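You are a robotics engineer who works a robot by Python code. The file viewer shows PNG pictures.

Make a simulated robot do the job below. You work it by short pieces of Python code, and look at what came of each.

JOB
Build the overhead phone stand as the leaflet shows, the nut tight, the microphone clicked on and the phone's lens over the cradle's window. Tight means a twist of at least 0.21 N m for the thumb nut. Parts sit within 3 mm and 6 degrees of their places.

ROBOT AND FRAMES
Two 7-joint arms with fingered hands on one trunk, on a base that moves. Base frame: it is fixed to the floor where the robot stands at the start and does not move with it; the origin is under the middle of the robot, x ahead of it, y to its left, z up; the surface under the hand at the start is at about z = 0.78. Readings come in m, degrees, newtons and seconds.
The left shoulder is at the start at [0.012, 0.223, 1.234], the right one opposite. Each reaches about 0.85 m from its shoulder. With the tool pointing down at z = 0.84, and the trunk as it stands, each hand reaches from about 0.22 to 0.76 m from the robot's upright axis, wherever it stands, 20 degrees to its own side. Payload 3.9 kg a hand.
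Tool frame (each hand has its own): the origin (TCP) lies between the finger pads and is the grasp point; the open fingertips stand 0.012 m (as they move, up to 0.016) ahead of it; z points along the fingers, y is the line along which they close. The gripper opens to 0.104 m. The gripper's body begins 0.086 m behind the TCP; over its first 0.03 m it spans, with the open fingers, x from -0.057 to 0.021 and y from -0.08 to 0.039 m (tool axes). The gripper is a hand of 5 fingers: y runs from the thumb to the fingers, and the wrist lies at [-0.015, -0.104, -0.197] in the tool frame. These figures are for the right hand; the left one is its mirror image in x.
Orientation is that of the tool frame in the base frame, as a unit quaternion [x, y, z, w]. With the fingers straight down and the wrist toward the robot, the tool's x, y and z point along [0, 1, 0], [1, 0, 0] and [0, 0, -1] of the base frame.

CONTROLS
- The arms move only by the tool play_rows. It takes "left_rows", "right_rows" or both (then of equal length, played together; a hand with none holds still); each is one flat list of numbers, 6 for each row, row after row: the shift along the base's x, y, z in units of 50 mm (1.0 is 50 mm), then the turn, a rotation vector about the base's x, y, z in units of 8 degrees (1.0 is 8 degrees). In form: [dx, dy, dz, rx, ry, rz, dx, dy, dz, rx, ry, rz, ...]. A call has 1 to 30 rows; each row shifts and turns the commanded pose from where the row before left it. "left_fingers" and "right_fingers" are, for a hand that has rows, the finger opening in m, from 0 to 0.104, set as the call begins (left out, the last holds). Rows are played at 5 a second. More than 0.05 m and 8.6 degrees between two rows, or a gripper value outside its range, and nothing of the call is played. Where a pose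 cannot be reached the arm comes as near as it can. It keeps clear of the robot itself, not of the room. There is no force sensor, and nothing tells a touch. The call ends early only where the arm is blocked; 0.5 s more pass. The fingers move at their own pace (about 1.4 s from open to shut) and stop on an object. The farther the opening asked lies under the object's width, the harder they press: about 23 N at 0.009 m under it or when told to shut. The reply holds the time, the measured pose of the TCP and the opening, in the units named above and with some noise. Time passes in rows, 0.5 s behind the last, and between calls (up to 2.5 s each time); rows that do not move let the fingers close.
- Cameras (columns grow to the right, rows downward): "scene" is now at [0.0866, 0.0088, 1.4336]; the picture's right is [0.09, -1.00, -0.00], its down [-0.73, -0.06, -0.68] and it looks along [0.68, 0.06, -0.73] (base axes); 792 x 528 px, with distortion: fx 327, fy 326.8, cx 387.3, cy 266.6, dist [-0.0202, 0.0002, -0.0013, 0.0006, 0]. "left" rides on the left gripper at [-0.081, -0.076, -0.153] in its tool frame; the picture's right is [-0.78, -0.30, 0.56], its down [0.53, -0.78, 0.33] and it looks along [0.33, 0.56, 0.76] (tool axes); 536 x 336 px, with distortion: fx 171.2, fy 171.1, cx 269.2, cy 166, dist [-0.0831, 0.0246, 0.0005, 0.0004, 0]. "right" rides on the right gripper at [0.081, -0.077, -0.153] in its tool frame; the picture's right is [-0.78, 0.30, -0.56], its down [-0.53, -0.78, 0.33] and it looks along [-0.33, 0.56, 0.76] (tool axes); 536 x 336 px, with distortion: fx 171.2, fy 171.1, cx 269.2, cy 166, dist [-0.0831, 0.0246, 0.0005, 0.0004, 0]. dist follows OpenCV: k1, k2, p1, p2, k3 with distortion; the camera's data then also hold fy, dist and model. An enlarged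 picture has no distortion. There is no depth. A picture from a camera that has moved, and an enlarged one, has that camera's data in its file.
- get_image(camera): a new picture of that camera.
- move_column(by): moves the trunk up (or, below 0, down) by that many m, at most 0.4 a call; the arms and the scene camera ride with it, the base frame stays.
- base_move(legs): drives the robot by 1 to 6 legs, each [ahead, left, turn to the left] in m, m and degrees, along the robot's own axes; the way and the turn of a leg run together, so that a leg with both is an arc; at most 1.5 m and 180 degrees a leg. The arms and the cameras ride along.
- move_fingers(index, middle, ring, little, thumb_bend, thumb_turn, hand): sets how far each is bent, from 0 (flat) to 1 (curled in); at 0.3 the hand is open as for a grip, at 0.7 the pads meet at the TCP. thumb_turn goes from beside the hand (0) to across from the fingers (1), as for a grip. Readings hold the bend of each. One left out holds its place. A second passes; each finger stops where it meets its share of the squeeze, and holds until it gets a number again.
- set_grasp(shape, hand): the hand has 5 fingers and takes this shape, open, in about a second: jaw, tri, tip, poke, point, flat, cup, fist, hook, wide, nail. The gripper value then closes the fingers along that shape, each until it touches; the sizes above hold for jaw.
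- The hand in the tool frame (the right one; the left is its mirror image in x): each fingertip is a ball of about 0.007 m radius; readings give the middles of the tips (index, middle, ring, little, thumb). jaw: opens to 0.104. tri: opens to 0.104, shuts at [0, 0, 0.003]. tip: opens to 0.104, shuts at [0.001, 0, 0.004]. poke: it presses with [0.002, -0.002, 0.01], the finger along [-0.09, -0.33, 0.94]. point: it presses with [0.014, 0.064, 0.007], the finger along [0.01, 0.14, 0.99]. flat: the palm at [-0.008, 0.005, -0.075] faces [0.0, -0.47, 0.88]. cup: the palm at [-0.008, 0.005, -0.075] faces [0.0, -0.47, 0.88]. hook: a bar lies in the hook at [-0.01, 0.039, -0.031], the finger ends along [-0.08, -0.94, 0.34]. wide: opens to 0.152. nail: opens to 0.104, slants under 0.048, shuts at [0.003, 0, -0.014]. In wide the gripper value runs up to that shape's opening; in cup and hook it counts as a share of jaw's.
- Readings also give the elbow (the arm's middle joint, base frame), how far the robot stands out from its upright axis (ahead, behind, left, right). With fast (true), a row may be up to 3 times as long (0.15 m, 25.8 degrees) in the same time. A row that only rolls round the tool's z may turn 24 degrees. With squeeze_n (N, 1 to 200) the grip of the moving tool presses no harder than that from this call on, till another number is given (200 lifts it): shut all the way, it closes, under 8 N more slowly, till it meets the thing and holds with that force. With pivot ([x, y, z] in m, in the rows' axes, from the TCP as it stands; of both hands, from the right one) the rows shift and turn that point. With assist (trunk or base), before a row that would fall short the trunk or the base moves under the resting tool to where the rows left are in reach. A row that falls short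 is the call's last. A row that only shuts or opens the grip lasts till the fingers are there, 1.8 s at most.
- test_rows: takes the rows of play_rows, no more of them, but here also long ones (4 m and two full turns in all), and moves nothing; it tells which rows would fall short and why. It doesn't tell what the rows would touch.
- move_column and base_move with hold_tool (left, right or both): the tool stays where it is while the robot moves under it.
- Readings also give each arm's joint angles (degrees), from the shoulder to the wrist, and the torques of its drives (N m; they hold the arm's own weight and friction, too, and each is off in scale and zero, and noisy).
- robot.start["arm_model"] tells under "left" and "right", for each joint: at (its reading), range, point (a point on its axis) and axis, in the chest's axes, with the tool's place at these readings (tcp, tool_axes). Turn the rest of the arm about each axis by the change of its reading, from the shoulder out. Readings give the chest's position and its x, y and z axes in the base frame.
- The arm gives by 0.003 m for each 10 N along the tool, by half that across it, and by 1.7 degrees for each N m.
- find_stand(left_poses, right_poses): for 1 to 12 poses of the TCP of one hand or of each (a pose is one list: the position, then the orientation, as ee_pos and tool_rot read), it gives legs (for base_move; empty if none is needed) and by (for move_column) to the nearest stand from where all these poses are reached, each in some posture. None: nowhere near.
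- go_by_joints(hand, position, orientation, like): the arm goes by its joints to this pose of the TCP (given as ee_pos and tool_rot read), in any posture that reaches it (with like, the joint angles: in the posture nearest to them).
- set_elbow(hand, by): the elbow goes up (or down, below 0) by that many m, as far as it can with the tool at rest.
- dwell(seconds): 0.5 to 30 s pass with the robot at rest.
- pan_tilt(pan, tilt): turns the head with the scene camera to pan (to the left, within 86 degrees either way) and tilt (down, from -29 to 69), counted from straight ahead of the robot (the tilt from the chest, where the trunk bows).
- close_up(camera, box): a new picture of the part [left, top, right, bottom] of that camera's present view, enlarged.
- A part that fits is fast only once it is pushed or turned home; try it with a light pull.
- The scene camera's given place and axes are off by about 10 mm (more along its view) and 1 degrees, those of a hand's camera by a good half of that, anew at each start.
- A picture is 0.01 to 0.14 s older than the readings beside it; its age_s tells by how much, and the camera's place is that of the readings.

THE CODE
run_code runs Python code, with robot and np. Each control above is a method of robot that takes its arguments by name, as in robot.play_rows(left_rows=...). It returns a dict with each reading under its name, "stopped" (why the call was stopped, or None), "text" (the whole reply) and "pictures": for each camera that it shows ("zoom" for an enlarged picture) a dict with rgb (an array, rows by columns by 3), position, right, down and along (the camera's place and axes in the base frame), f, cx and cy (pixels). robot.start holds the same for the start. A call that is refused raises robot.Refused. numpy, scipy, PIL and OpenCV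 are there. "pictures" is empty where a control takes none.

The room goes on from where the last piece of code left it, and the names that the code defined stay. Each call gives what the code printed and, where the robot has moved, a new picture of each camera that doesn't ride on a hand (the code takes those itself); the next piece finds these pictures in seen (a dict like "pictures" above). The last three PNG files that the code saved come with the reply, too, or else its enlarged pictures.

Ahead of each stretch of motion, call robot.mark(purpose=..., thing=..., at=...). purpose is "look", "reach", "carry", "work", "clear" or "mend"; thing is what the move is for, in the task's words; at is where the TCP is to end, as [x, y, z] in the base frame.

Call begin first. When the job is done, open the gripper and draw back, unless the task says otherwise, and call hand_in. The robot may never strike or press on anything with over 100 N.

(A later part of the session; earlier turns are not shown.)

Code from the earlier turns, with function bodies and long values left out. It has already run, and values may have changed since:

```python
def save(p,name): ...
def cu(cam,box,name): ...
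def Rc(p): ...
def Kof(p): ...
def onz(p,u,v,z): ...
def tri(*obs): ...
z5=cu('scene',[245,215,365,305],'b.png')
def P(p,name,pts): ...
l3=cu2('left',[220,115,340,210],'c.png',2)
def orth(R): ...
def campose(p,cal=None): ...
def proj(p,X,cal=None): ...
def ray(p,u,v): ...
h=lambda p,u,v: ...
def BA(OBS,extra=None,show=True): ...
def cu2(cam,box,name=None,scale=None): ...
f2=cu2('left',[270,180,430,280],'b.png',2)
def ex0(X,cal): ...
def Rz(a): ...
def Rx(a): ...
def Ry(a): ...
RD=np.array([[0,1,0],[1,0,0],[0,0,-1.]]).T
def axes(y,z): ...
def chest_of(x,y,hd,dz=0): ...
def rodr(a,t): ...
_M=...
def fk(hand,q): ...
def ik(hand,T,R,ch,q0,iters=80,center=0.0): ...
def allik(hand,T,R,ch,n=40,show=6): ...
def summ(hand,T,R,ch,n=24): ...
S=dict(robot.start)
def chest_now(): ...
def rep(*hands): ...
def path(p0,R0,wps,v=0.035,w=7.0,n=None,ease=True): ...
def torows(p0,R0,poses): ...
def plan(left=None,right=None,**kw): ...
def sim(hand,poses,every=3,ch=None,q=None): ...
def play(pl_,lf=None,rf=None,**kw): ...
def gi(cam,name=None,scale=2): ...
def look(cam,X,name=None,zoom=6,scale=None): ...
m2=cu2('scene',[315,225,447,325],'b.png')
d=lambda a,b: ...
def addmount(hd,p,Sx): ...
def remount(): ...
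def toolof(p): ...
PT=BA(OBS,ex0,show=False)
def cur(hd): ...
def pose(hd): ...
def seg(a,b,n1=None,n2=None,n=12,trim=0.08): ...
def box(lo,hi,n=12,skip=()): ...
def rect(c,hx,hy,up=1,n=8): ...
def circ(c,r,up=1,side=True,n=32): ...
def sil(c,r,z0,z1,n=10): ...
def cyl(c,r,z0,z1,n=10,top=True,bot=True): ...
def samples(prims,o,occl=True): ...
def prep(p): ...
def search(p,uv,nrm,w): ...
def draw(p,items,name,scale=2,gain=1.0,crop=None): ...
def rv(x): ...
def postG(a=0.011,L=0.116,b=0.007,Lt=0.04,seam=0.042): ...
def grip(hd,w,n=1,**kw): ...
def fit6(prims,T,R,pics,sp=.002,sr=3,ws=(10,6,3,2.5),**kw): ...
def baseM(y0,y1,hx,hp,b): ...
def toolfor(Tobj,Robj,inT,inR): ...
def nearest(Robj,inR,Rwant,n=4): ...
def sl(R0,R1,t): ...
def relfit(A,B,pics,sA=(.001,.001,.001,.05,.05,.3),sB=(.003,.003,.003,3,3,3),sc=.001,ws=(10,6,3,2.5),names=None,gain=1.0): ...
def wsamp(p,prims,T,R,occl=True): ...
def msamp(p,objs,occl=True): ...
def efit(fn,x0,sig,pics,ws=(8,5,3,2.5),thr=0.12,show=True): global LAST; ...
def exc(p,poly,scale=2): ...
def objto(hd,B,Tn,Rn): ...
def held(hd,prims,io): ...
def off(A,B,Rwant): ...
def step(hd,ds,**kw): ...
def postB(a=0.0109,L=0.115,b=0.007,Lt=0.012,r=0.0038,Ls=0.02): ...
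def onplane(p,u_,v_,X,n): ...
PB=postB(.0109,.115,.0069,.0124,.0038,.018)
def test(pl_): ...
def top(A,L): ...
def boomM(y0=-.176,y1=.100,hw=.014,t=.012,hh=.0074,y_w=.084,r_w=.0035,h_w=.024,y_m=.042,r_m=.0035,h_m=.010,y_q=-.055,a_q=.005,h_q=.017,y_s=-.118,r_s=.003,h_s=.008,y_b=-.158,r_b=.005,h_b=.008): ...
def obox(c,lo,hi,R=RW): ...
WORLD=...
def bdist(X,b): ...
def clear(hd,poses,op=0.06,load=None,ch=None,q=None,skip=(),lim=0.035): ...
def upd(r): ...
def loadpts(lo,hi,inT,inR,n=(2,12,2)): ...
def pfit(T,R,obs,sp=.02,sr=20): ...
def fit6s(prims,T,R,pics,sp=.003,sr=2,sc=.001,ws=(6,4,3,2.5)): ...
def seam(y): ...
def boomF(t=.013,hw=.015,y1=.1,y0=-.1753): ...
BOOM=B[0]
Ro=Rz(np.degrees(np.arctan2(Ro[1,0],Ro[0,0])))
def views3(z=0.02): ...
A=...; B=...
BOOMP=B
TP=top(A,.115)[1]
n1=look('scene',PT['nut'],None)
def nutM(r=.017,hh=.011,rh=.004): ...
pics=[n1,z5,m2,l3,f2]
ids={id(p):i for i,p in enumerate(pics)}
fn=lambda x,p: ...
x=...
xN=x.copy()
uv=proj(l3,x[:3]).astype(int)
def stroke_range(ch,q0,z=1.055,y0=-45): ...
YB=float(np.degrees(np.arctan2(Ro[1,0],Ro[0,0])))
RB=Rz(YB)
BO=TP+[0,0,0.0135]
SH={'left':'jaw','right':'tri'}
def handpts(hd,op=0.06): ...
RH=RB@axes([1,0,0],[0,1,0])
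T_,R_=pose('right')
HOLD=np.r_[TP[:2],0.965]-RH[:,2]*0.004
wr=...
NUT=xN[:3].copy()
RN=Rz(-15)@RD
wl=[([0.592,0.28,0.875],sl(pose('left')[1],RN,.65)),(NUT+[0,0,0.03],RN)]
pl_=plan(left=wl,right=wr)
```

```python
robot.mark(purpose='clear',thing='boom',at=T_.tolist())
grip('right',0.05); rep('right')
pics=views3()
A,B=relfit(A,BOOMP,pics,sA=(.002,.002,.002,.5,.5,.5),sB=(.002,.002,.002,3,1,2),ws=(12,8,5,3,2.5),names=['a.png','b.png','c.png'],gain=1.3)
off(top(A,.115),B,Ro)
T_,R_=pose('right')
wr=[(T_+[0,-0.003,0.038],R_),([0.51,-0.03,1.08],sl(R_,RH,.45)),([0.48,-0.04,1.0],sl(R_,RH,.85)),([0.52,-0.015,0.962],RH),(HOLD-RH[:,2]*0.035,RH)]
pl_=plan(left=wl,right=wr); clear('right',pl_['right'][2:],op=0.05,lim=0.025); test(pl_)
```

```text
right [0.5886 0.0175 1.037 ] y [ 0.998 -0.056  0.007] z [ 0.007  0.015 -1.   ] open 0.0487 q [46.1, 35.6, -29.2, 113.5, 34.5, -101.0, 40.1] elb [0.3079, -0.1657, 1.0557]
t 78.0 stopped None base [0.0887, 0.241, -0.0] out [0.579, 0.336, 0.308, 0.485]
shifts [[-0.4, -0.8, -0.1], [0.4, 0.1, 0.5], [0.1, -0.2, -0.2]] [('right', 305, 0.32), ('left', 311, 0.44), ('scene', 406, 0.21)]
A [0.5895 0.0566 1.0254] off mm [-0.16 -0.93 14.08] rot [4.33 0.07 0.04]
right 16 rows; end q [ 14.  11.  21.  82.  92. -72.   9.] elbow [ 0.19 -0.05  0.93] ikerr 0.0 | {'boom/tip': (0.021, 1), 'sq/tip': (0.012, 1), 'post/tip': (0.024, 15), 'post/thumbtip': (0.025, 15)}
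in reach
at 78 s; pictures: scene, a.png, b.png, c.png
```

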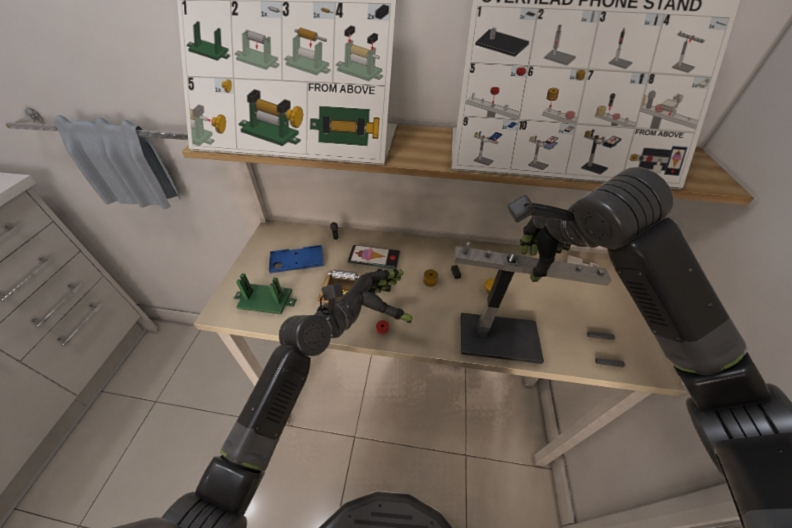

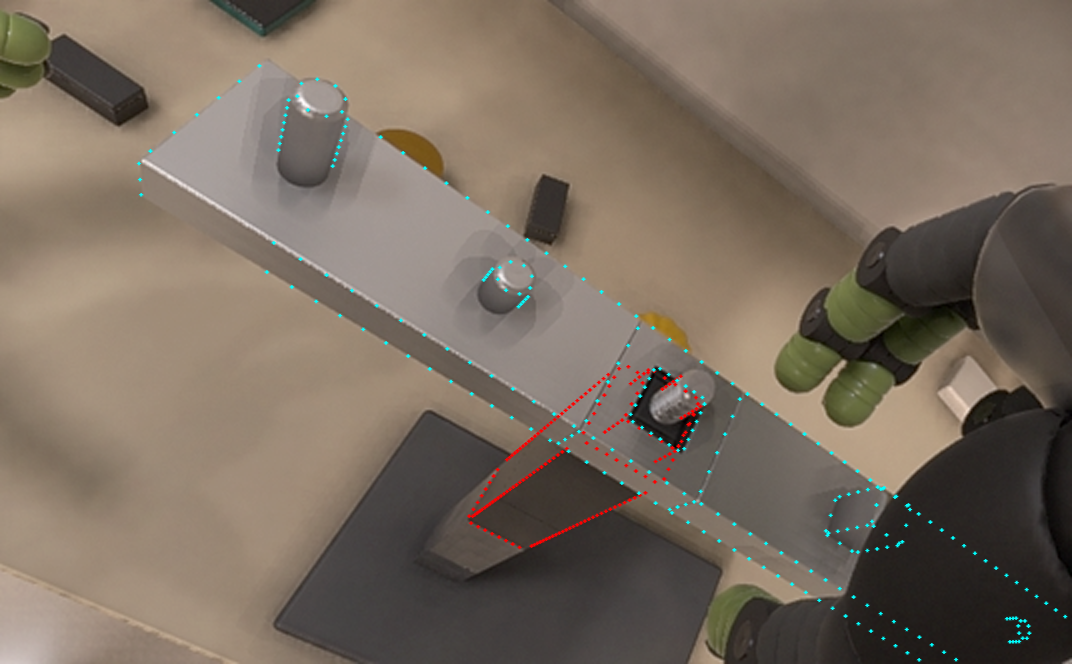

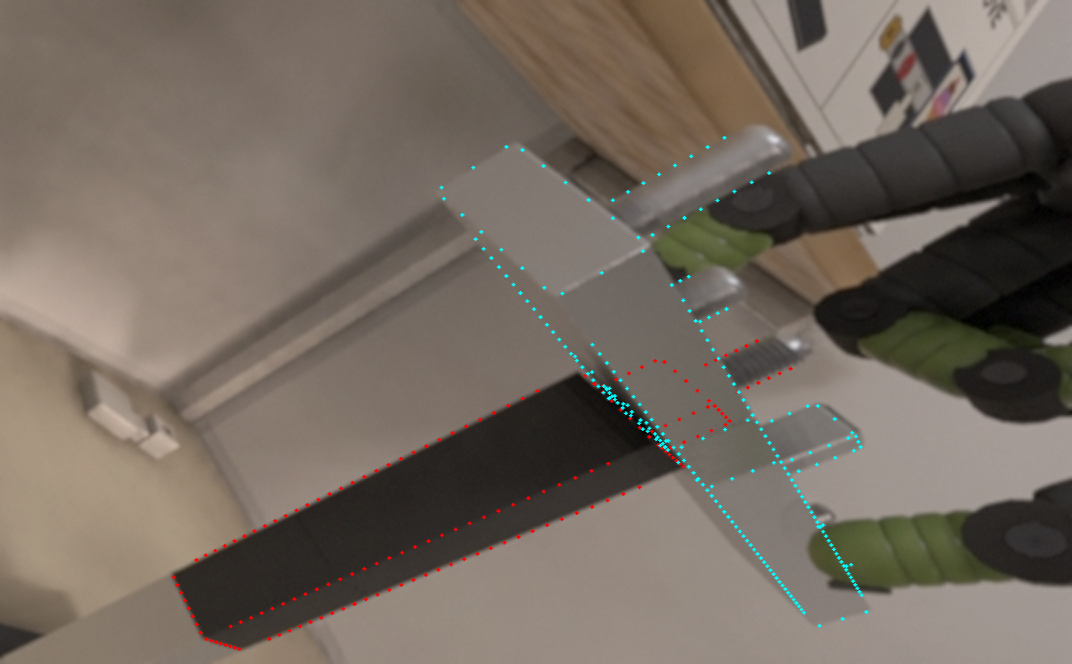

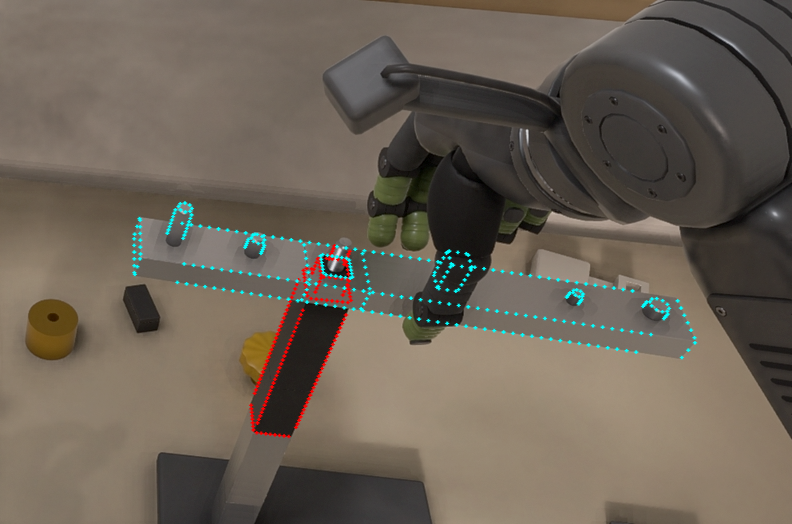

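```python
robot.mark(purpose='reach',thing='thumb nut',at=(NUT+[0,0,0.03]).tolist())
upd(robot.set_grasp(shape='tri',hand='left'))
pl_=plan(left=wl,right=wr)
play(pl_,lf=0.05); rep(); print(S['left_fingertips'])
n2=look('left',NUT,None,zoom=4)
NM=nutM(*xN[3:6])
T2,R2=fit6(NM,NUT,np.eye(3),[n2],sp=[.003,.003,.002],sr=.01,ws=(16,10,6,3,2.5)); draw(n2,[(NM,T2,R2)],'a.png')
r8=look('right',TP+[0,0,0.0],'b.png',zoom=3)
```

```text
left [0.5907 0.2893 0.8283] y [ 0.965 -0.261  0.004] z [ 0.003 -0.004 -1.   ] open 0.0506 q [30.7, 14.9, -43.9, 93.2, 13.4, -72.3, 30.5] elb [0.2745, 0.5345, 0.9653]
right [0.5877 0.0185 0.9641] y [ 0.998 -0.062 -0.001] z [ 0.062  0.998 -0.001] open 0.0487 q [13.5, 12.1, 20.2, 82.0, 93.6, -71.3, 8.9] elb [0.1909, -0.0562, 0.9286]
t 83.1 stopped None base [0.0887, 0.241, -0.0] out [0.57, 0.336, 0.367, 0.468]
[[-0.009, 0.0318, 0.0037], [0.0086, 0.0308, 0.0034], [0.0246, -0.0074, -0.0551], [0.0371, -0.0082, -0.0618], [-0.0006, -0.0327, 0.0034]]
fit [('left', 66, 0.52)] sd [0.0004 0.0003 0.0009 0.01   0.01   0.01  ]
  d [ 0.73 -0.65  0.86] [ 0. -0. -0.]
at 83 s; pictures: scene, a.png, b.png
```

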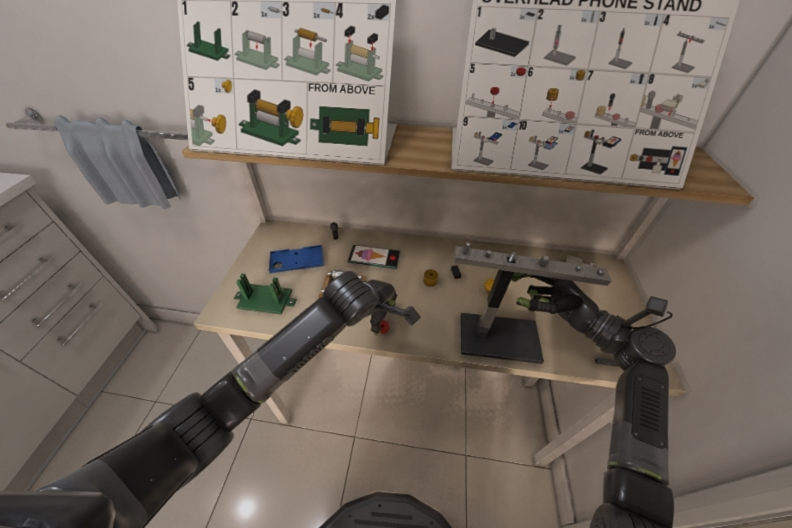

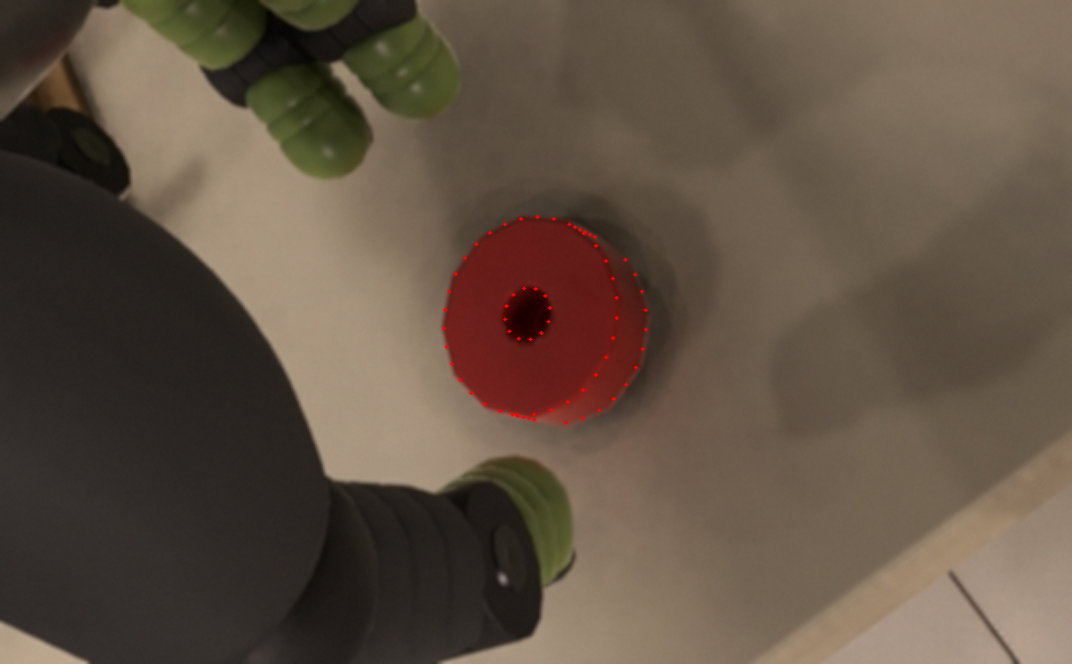

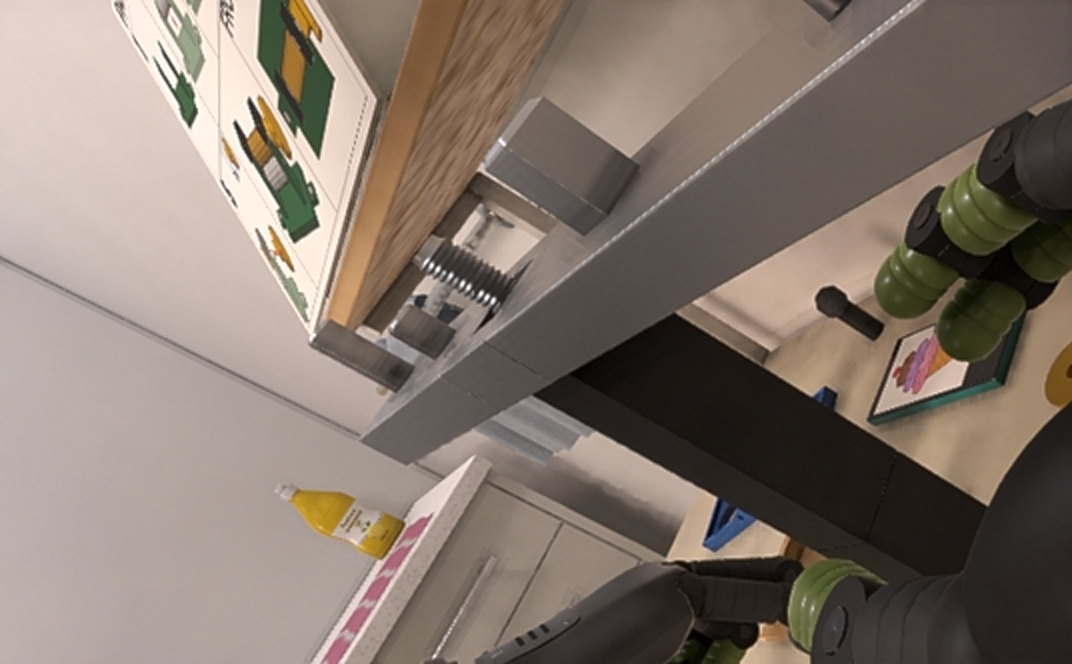

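```python
upd(robot.base_move(legs=[[0.09,-0.04,0]],hold_tool='both')); rep()
n2=look('left',NUT,None,zoom=4)
T2,R2=fit6(NM,NUT,np.eye(3),[n2],sp=[.003,.003,.001],sr=.01,ws=(16,10,6,3,2.5))
Tg=T2+[0,0,-0.002]-RN[:,1]*0.0005
robot.mark(purpose='reach',thing='thumb nut',at=Tg.tolist())
play(plan(left=[(Tg,RN)],v=0.01),lf=0.044); rep('left')
n2=look('left',NUT,None,zoom=4)
T2,R2=fit6(NM,NUT,np.eye(3),[n2],sp=[.003,.003,.001],sr=.01,ws=(16,10,6,3,2.5)); draw(n2,[(NM,T2,R2)],'a.png')
Th,Rh=toolof(n2); print('nut top in tool',Rh.T@(T2-Th),S['left_fingertips'])
```

```text
left [0.589  0.2909 0.8279] y [ 0.965 -0.262  0.005] z [ 0.004 -0.005 -1.   ] open 0.0506 q [18.6, 25.7, -43.4, 114.0, 11.2, -76.5, 35.3] elb [0.2988, 0.5531, 0.9503]
right [0.5859 0.0209 0.9649] y [ 0.998 -0.064  0.   ] z [ 0.064  0.998 -0.002] open 0.0487 q [-3.1, 6.8, 21.4, 103.1, 93.0, -69.4, 12.9] elb [0.1844, -0.0693, 0.9121]
t 86.0 stopped None base [0.1759, 0.2024, 0.1] out [0.48, 0.337, 0.428, 0.428]
fit [('left', 65, 0.47)] sd [0.0004 0.0002 0.0007 0.01   0.01   0.01  ]
  d [ 0.79 -0.01  0.34] [ 0. -0.  0.]
left [0.5918 0.2864 0.7954] y [ 0.965 -0.261  0.002] z [ 0.001 -0.004 -1.   ] open 0.0434 q [17.0, 24.9, -44.3, 109.0, 9.2, -71.0, 35.2] elb [0.2928, 0.552, 0.9477]
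t 87.3 stopped None base [0.1759, 0.2024, 0.1] out [0.481, 0.337, 0.423, 0.428]
fit [('left', 67, 0.48)] sd [0.0003 0.0002 0.0006 0.01   0.01   0.01  ]
  d [ 0.   -2.78 -0.31] [-0. -0.  0.]
nut top in tool [ 0.0001 -0.0006 -0.0017] [[-0.009, 0.0294, 0.005], [0.0087, 0.0298, 0.0042], [0.0258, -0.007, -0.0563], [0.0371, -0.0082, -0.0618], [-0.0002, -0.0297, 0.0029]]
at 87 s; pictures: scene, a.png
```

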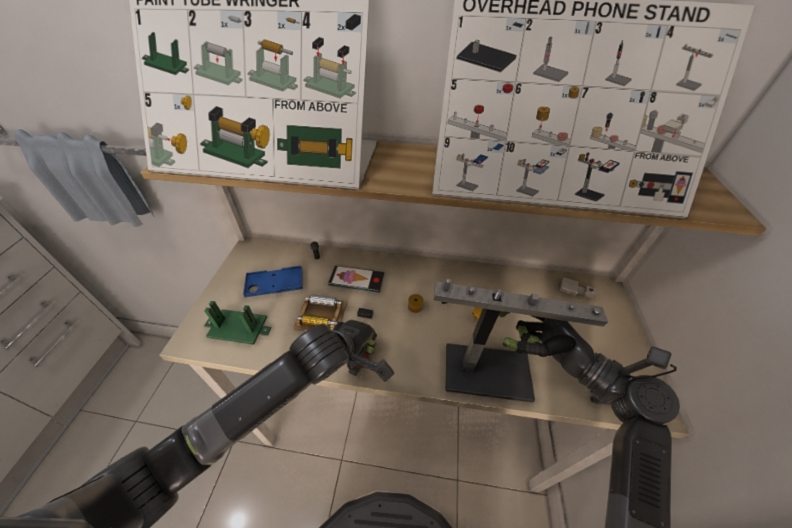

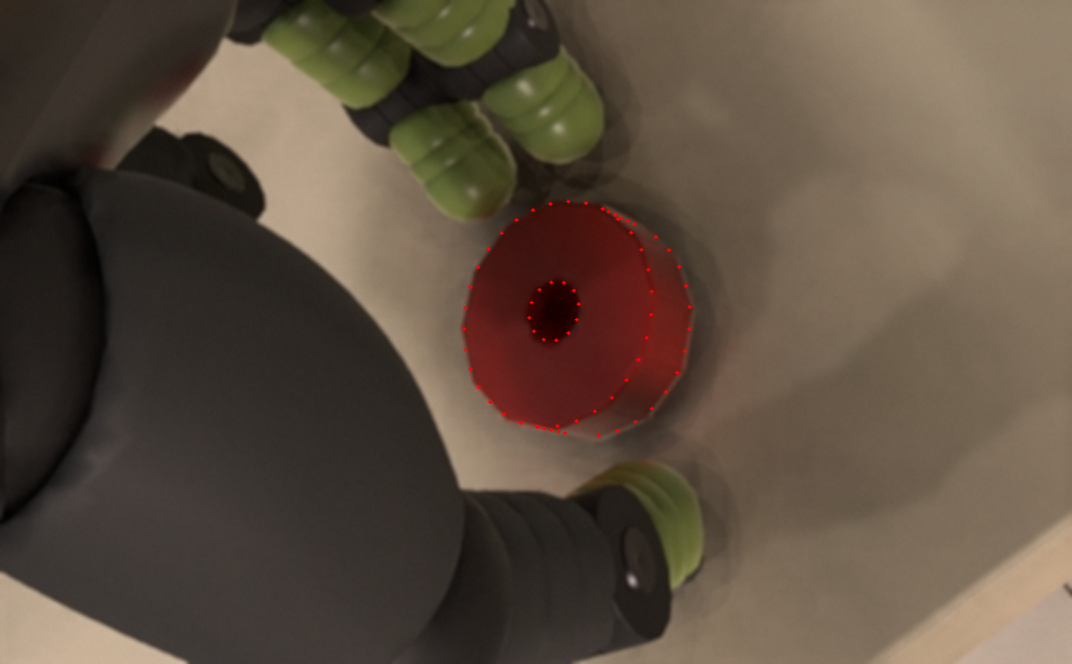

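```python
grip('left',0.0); rep('left'); print(S['left_fingertips'])
n2=look('left',NUT,None,zoom=4)
T2,R2=fit6(NM,T2,np.eye(3),[n2],sp=[.003,.003,.001],sr=[2,2,.01],ws=(12,8,5,3,2.5)); draw(n2,[(NM,T2,R2)],'a.png')
Th,Rh=toolof(n2); nT=Rh.T@(T2-Th); nR=Rh.T@R2; print('nut top in tool',nT,nR[:,2])
r8=look('right',TP+[0,0,-0.02],None,zoom=2.5); s6=look('scene',TP+[0,0,-0.03],None,zoom=4.5)
O,Bp=fit6s(PB,A[1],A[2],[r8,s6],sr=.7,ws=(8,5,3,2.5)); draw(r8,[O[0]],'b.png',gain=1.3)
HOLD=O[0][1]+O[0][2]@[0,0,0.055]-RH[:,2]*0.004; print(HOLD,top(Bp,.115)[1])
ST=top(Bp,.1458)[1]; print('stud top',ST)
T_,R_=pose('left'); R0n=Rz(5)@RD
wl=[(T_+[0,0,0.05],R_),([0.585,0.28,1.05],Rz(-20)@RD),([0.588,0.2,1.105],Rz(-15)@RD),(ST+[0,0.03,0.04],Rz(0)@RD),(ST+[0,0,0.026],R0n)]
pl_=plan(left=wl,right=[(HOLD,RH)]); clear('left',pl_['left'],op=0.03,lim=0.025); sim('left',pl_['left'],3); test(pl_)
```

```text
left [0.5918 0.2866 0.7957] y [ 0.966 -0.26   0.002] z [ 0.001 -0.004 -1.   ] open 0.0246 q [17.0, 24.9, -44.3, 109.1, 9.2, -71.0, 35.2] elb [0.2928, 0.552, 0.9477]
t 88.6 stopped None base [0.1759, 0.2024, 0.1] out [0.474, 0.337, 0.423, 0.428]
[[-0.0095, 0.0172, 0.0036], [0.0092, 0.0194, 0.0042], [0.0258, -0.007, -0.0563], [0.0361, -0.0073, -0.0619], [0.0001, -0.0228, 0.0029]]
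fit [('left', 65, 0.47)] sd [0.0004 0.0002 0.0006 1.0144 0.9115 0.01  ]
  d [-1.01  0.78 -0.12] [ 0.4  0.1 -0. ]
nut top in tool [ 0.0004 -0.0017 -0.0012] [-0.0094  0.0059 -0.9999]
[('right', 125, 0.23), ('scene', 146, 0.24)] d [-0.63  0.16  0.04] [ 0.33  0.23 -0.53] shifts [-0.3 -0.  -0.4  0.2  0.   0.4]
[0.5887 0.0533 0.965 ] [0.5893 0.0561 1.0254]
stud top [0.5893 0.0555 1.0562]
left 16 rows; end q [  80.  -10.  -72.   91.   40. -113.   88.] elbow [0.5  0.35 1.18] ikerr 0.0001 | {'table/tip': (0.018, 0), 'table/thumbtip': (0.019, 0), 'stud/tip': (0.019, 15), 'stud/thumbtip': (0.021, 15)}
0 [0.592 0.287 0.813] [ 18.  25. -44. 111.  10. -74.  35.] err 0.0 elbow [0.3  0.55 0.95] wrist [0.49 0.33 1.01]
3 [0.59  0.286 0.92 ] [ 27.  24. -40. 122.  19. -92.  34.] err 0.0 elbow [0.34 0.55 0.97] wrist [0.49 0.33 1.12]
6 [0.585 0.282 1.025] [  41.   19.  -35.  127.   30. -110.   34.] err 0.0 elbow [0.4  0.52 1.  ] wrist [0.49 0.33 1.22]
9 [0.587 0.227 1.099] [  65.   17.  -49.  121.   43. -113.   55.] err 0.0 elbow [0.48 0.51 1.11] wrist [0.49 0.27 1.3 ]
12 [0.589 0.124 1.101] [  77.    3.  -66.  106.   43. -113.   77.] err 0.0 elbow [0.51 0.42 1.17] wrist [0.49 0.15 1.3 ]
15 [0.589 0.055 1.082] [  80.  -10.  -72.   91.   40. -113.   88.] err 0.0 elbow [0.5  0.35 1.18] wrist [0.48 0.06 1.28]
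in reach
at 89 s; pictures: scene, a.png, b.png
```

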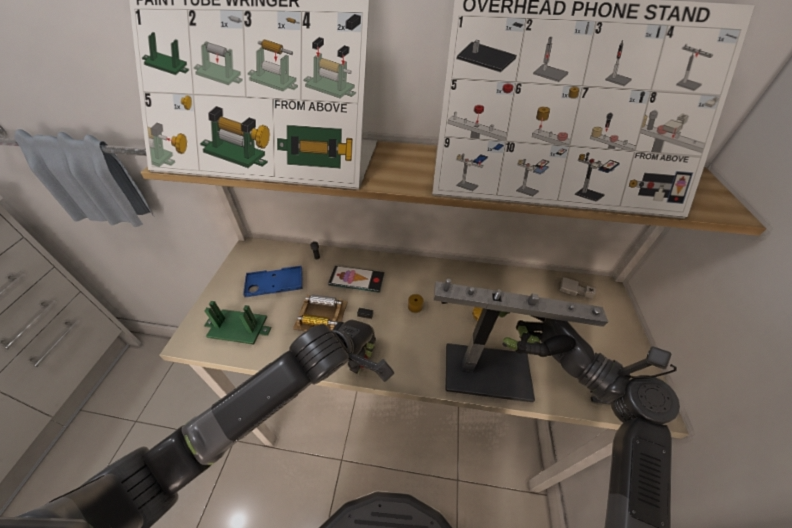

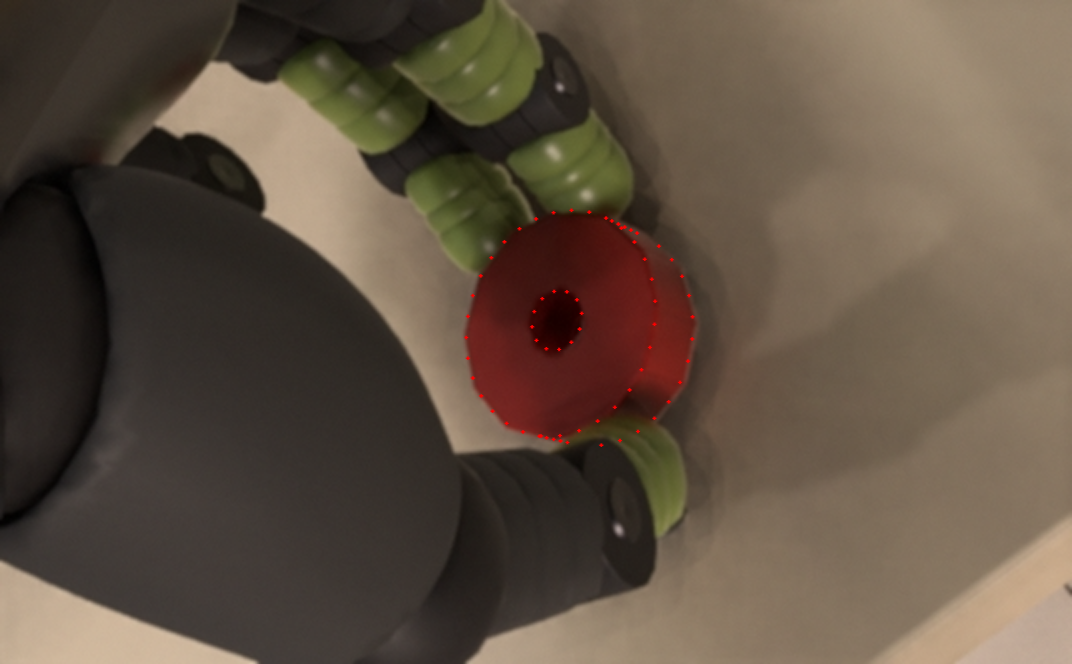

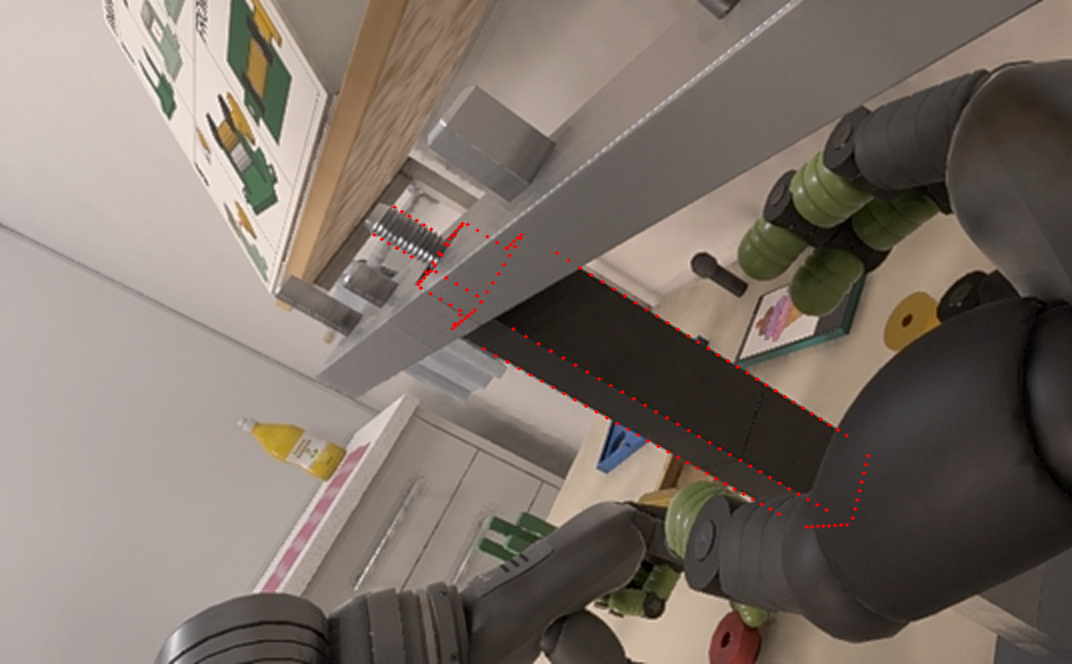

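```python
HOLD=HOLD+RH[:,1]*0.0017
pl_=plan(left=wl,right=[(HOLD,RH)])
robot.mark(purpose='carry',thing='thumb nut',at=wl[-1][0].tolist())
play(pl_); rep()
r8=look('right',TP+[0,0,-0.02],None,zoom=2.2)
T3,R3=fit6(PB,Bp[1],Bp[2],[r8],sp=[.003,.003,.001],sr=.3); Th,Rh=toolof(r8); print('post in tool',Rh.T@(T3+R3@[0,0,.055]-Th))
draw(r8,[(PB,T3,R3)],'a.png',gain=1.3); n2=look('left',ST+[0,0,0.01],'b.png',zoom=3.5); s6=look('scene',ST+[0,0,0.0],'c.png')
```

```text
left [0.5906 0.057  1.0805] y [ 0.996  0.092 -0.006] z [-0.007  0.004 -1.   ] open 0.0217 q [92.3, -7.4, -83.3, 91.2, 55.5, -103.8, 97.5] elb [0.5116, 0.364, 1.2485]
right [0.5917 0.0522 0.9645] y [ 0.998 -0.064 -0.   ] z [ 0.064  0.998 -0.   ] open 0.0487 q [-5.5, 12.9, 10.3, 104.8, 96.6, -56.7, 12.9] elb [0.1756, -0.0984, 0.9151]
t 92.3 stopped None base [0.1759, 0.2024, 0.1] out [0.478, 0.337, 0.282, 0.397]
fit [('right', 111, 0.22)] sd [0.0006 0.0011 0.0002 0.2652 0.1794 0.2701]
  d [0.43 0.35 0.29] [-0.03  0.07 -0.1 ]
post in tool [ 0.0012 -0.0023  0.0053]
at 92 s; pictures: scene, a.png, b.png, c.png
```

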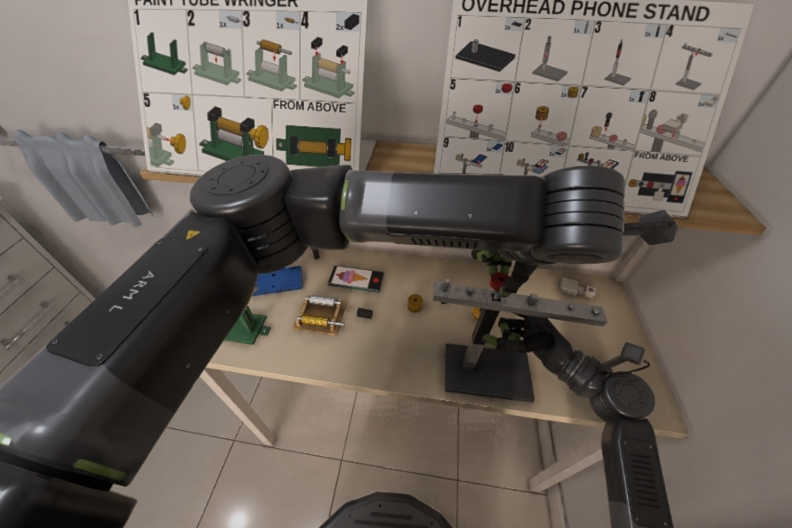

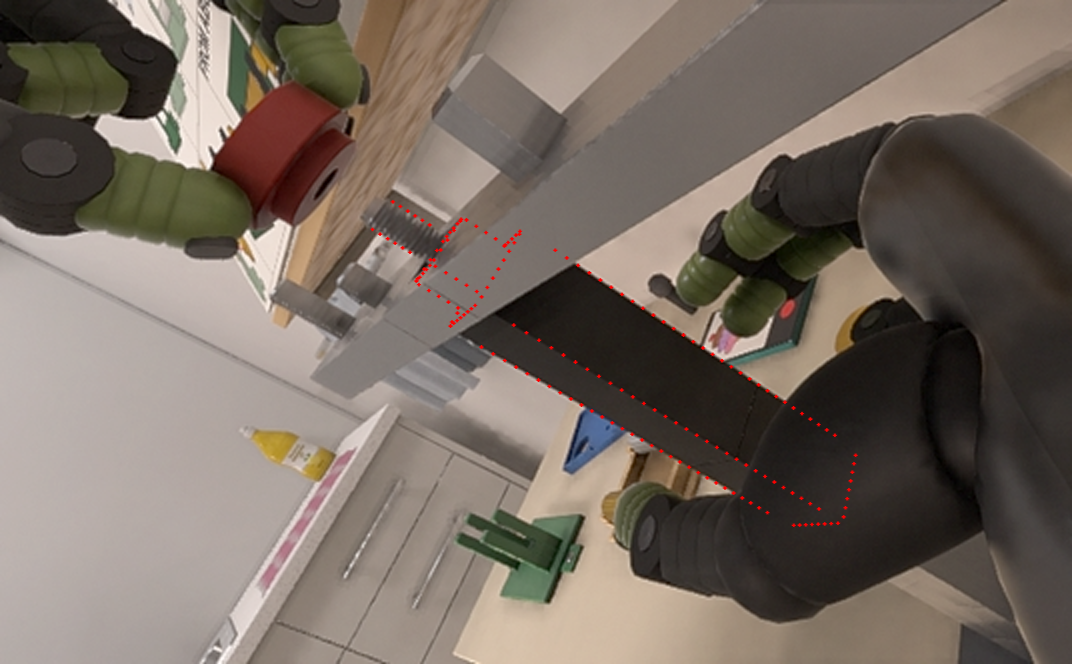

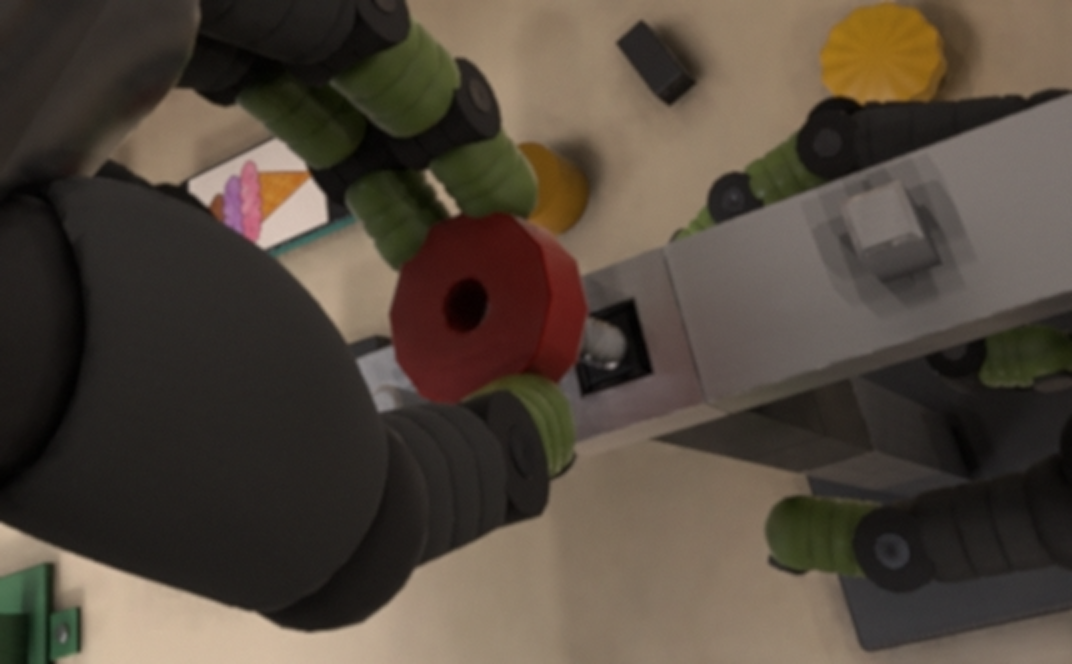

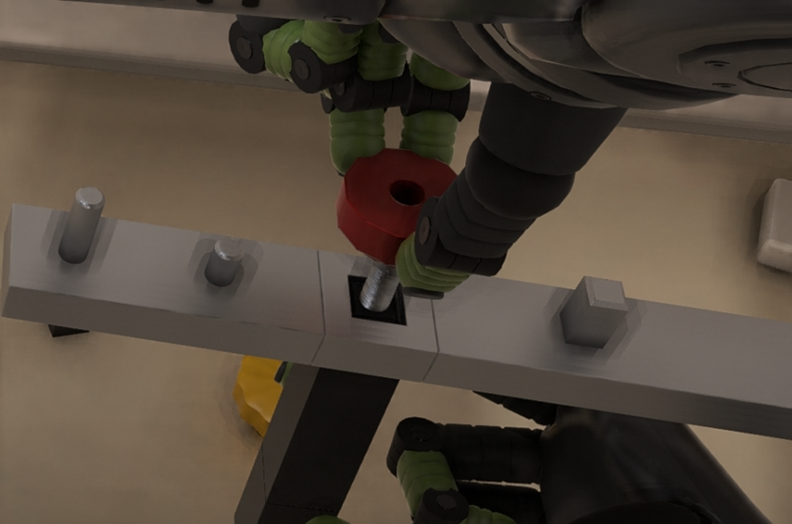

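```python
robot.mark(purpose='work',thing='upper post',at=HOLD.tolist())
grip('right',0.0,squeeze_n=15); rep('right')
def nutF(r=.0156,hh=.011,rc=.011,H=.016,rh=.0041): return cyl([0,0],r,-hh,0,n=5)+circ([0,0,0],rh,1,False,12)+sil([0,0],rc,-H,-hh-.001,3)+circ([0,0,-H],rc,-1,True,24)+circ([0,0,-H],rh,-1,False,12)
STUDM=sil([0,0],.0038,0.115+.015,.115+.029,8)+circ([0,0,.1458],.003,1,False,12)
PBv=box([-.0109,-.0109,0],[.0109,.0109,.115],n=(8,8,30),skip=('z+',))+STUDM
def viewsN(X):
    return [look('right',X+[0,0,-0.012],None,zoom=4),look('left',X,None,zoom=4.5),look('scene',X+[0,0,-0.01],None)]
pics=viewsN(ST+[0,0,0.008])
H=held('left',nutF(),(nT,nR))
for p,nm in zip(pics,'abc'): draw(p,[H,(PBv,Bp[1],Bp[2]),(BOOM,B[1],B[2])],nm+'.png',scale=2,gain=1.3)
```

```text
right [0.5919 0.0522 0.9646] y [ 0.998 -0.064 -0.   ] z [ 0.064  0.998 -0.   ] open 0.0163 q [-5.5, 12.9, 10.3, 104.8, 96.6, -56.7, 12.9] elb [0.1756, -0.0984, 0.9151]
t 94.0 stopped None base [0.1759, 0.2024, 0.1] out [0.47, 0.337, 0.282, 0.397]
at 94 s; pictures: scene, a.png, b.png, c.png
```

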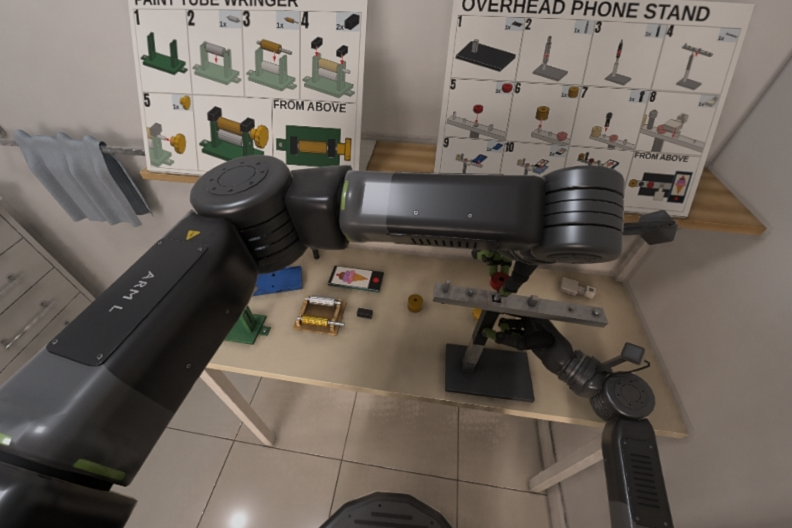

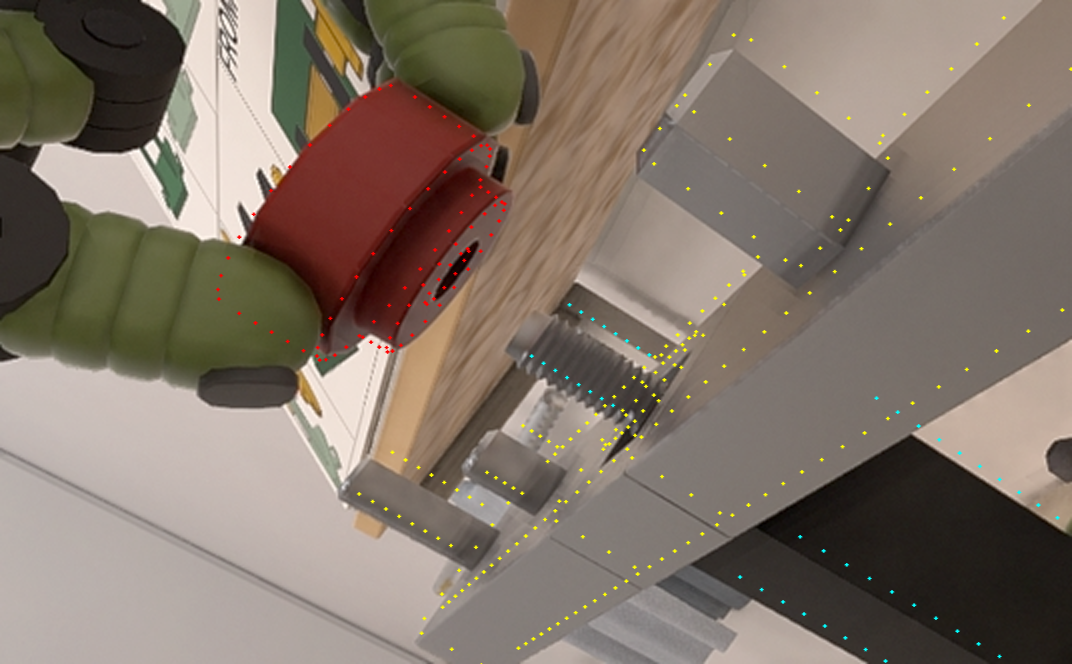

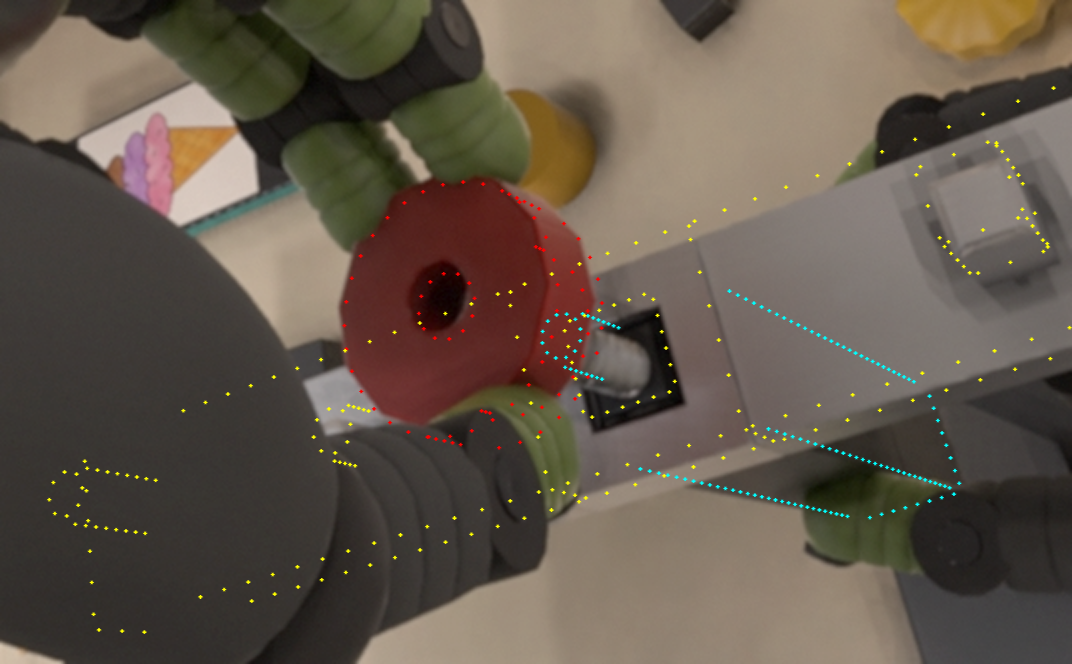

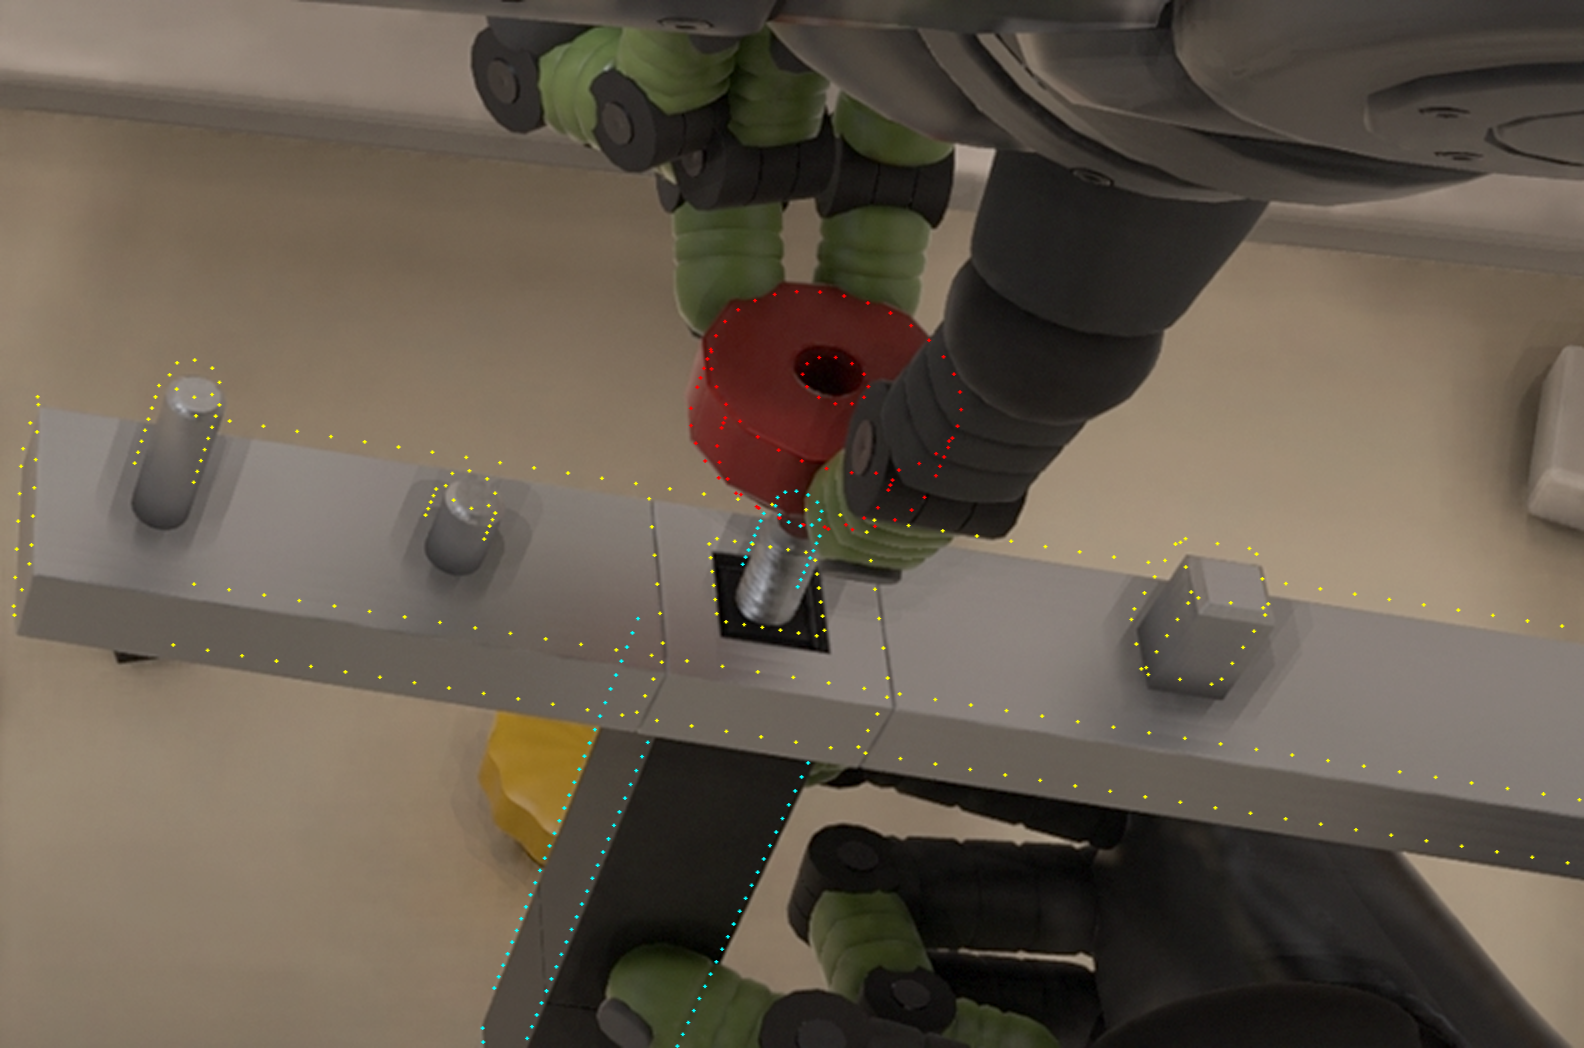

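```python
ids={id(p):i for i,p in enumerate(pics)}
exc(pics[0],[(0,190),(250,235),(325,300),(300,410),(0,410)]); exc(pics[1],[(0,130),(350,380),(400,425),(520,380),(585,450),(540,664),(0,664)]); exc(pics[2],[(800,500),(860,385),(1010,150),(1280,200),(1020,540),(860,590)])
P0=Bp[1]+[-.001,0,0]; PR0=Ry(-0.9)@Bp[2]; B0=B[1]+[-.003,0,0]
def fn(x,p):
    s_=x[23+3*ids[id(p)]:26+3*ids[id(p)]] if p is not None else 0
    return [(PBv,P0+x[:3]+s_,rv(x[3:6])@PR0),(BOOM,B0+x[6:9]+s_,rv(x[9:12])@B[2]),(nutF(*x[18:23]),H[1]+x[12:15]+s_,rv(x[15:18])@H[2])]
x=efit(fn,np.r_[np.zeros(18),.0156,.011,.011,.0165,.0041,np.zeros(9)],np.r_[[.002]*3,.7,.7,.5,[.002]*3,1,1,1,[.002]*3,3,3,.01,.0005,.001,.001,.001,.0003,[.001]*9],pics,ws=(10,8,5,3,2.5),show=False); print(LAST,x[18:23]*1000,x[23:]*1000)
for p,nm in zip(pics,'abc'): draw(p,fn(x,p),nm+'.png',scale=2,gain=1.3)
Ap,Bb,N=fn(x,None); ND=x[18:23]; NM=nutF(*ND)
ST=top(Ap,.1458)[1]; NB=N[1]-N[2][:,2]*ND[3]
print('stud top',ST,'axis',Ap[2][:,2],'boom hole',Bb[1],'nut bottom - stud top',(NB-ST)*1000,'nut axis',N[2][:,2])
```

```text
[('right', 323, 0.37), ('left', 237, 0.45), ('scene', 367, 0.29)] [15.4991 10.9403 11.2488 15.9154  4.2042] [-0.1612 -0.5302 -0.7382  0.386  -0.0959  0.5598  0.0759  0.4581  0.204 ]
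stud top [0.5868 0.0552 1.0563] axis [-0.0084 -0.0185  0.9998] boom hole [0.5865 0.055  1.0393] nut bottom - stud top [3.4323 1.7062 9.682 ] nut axis [0.0172 0.0319 0.9993]
at 94 s; pictures: a.png, b.png, c.png
```

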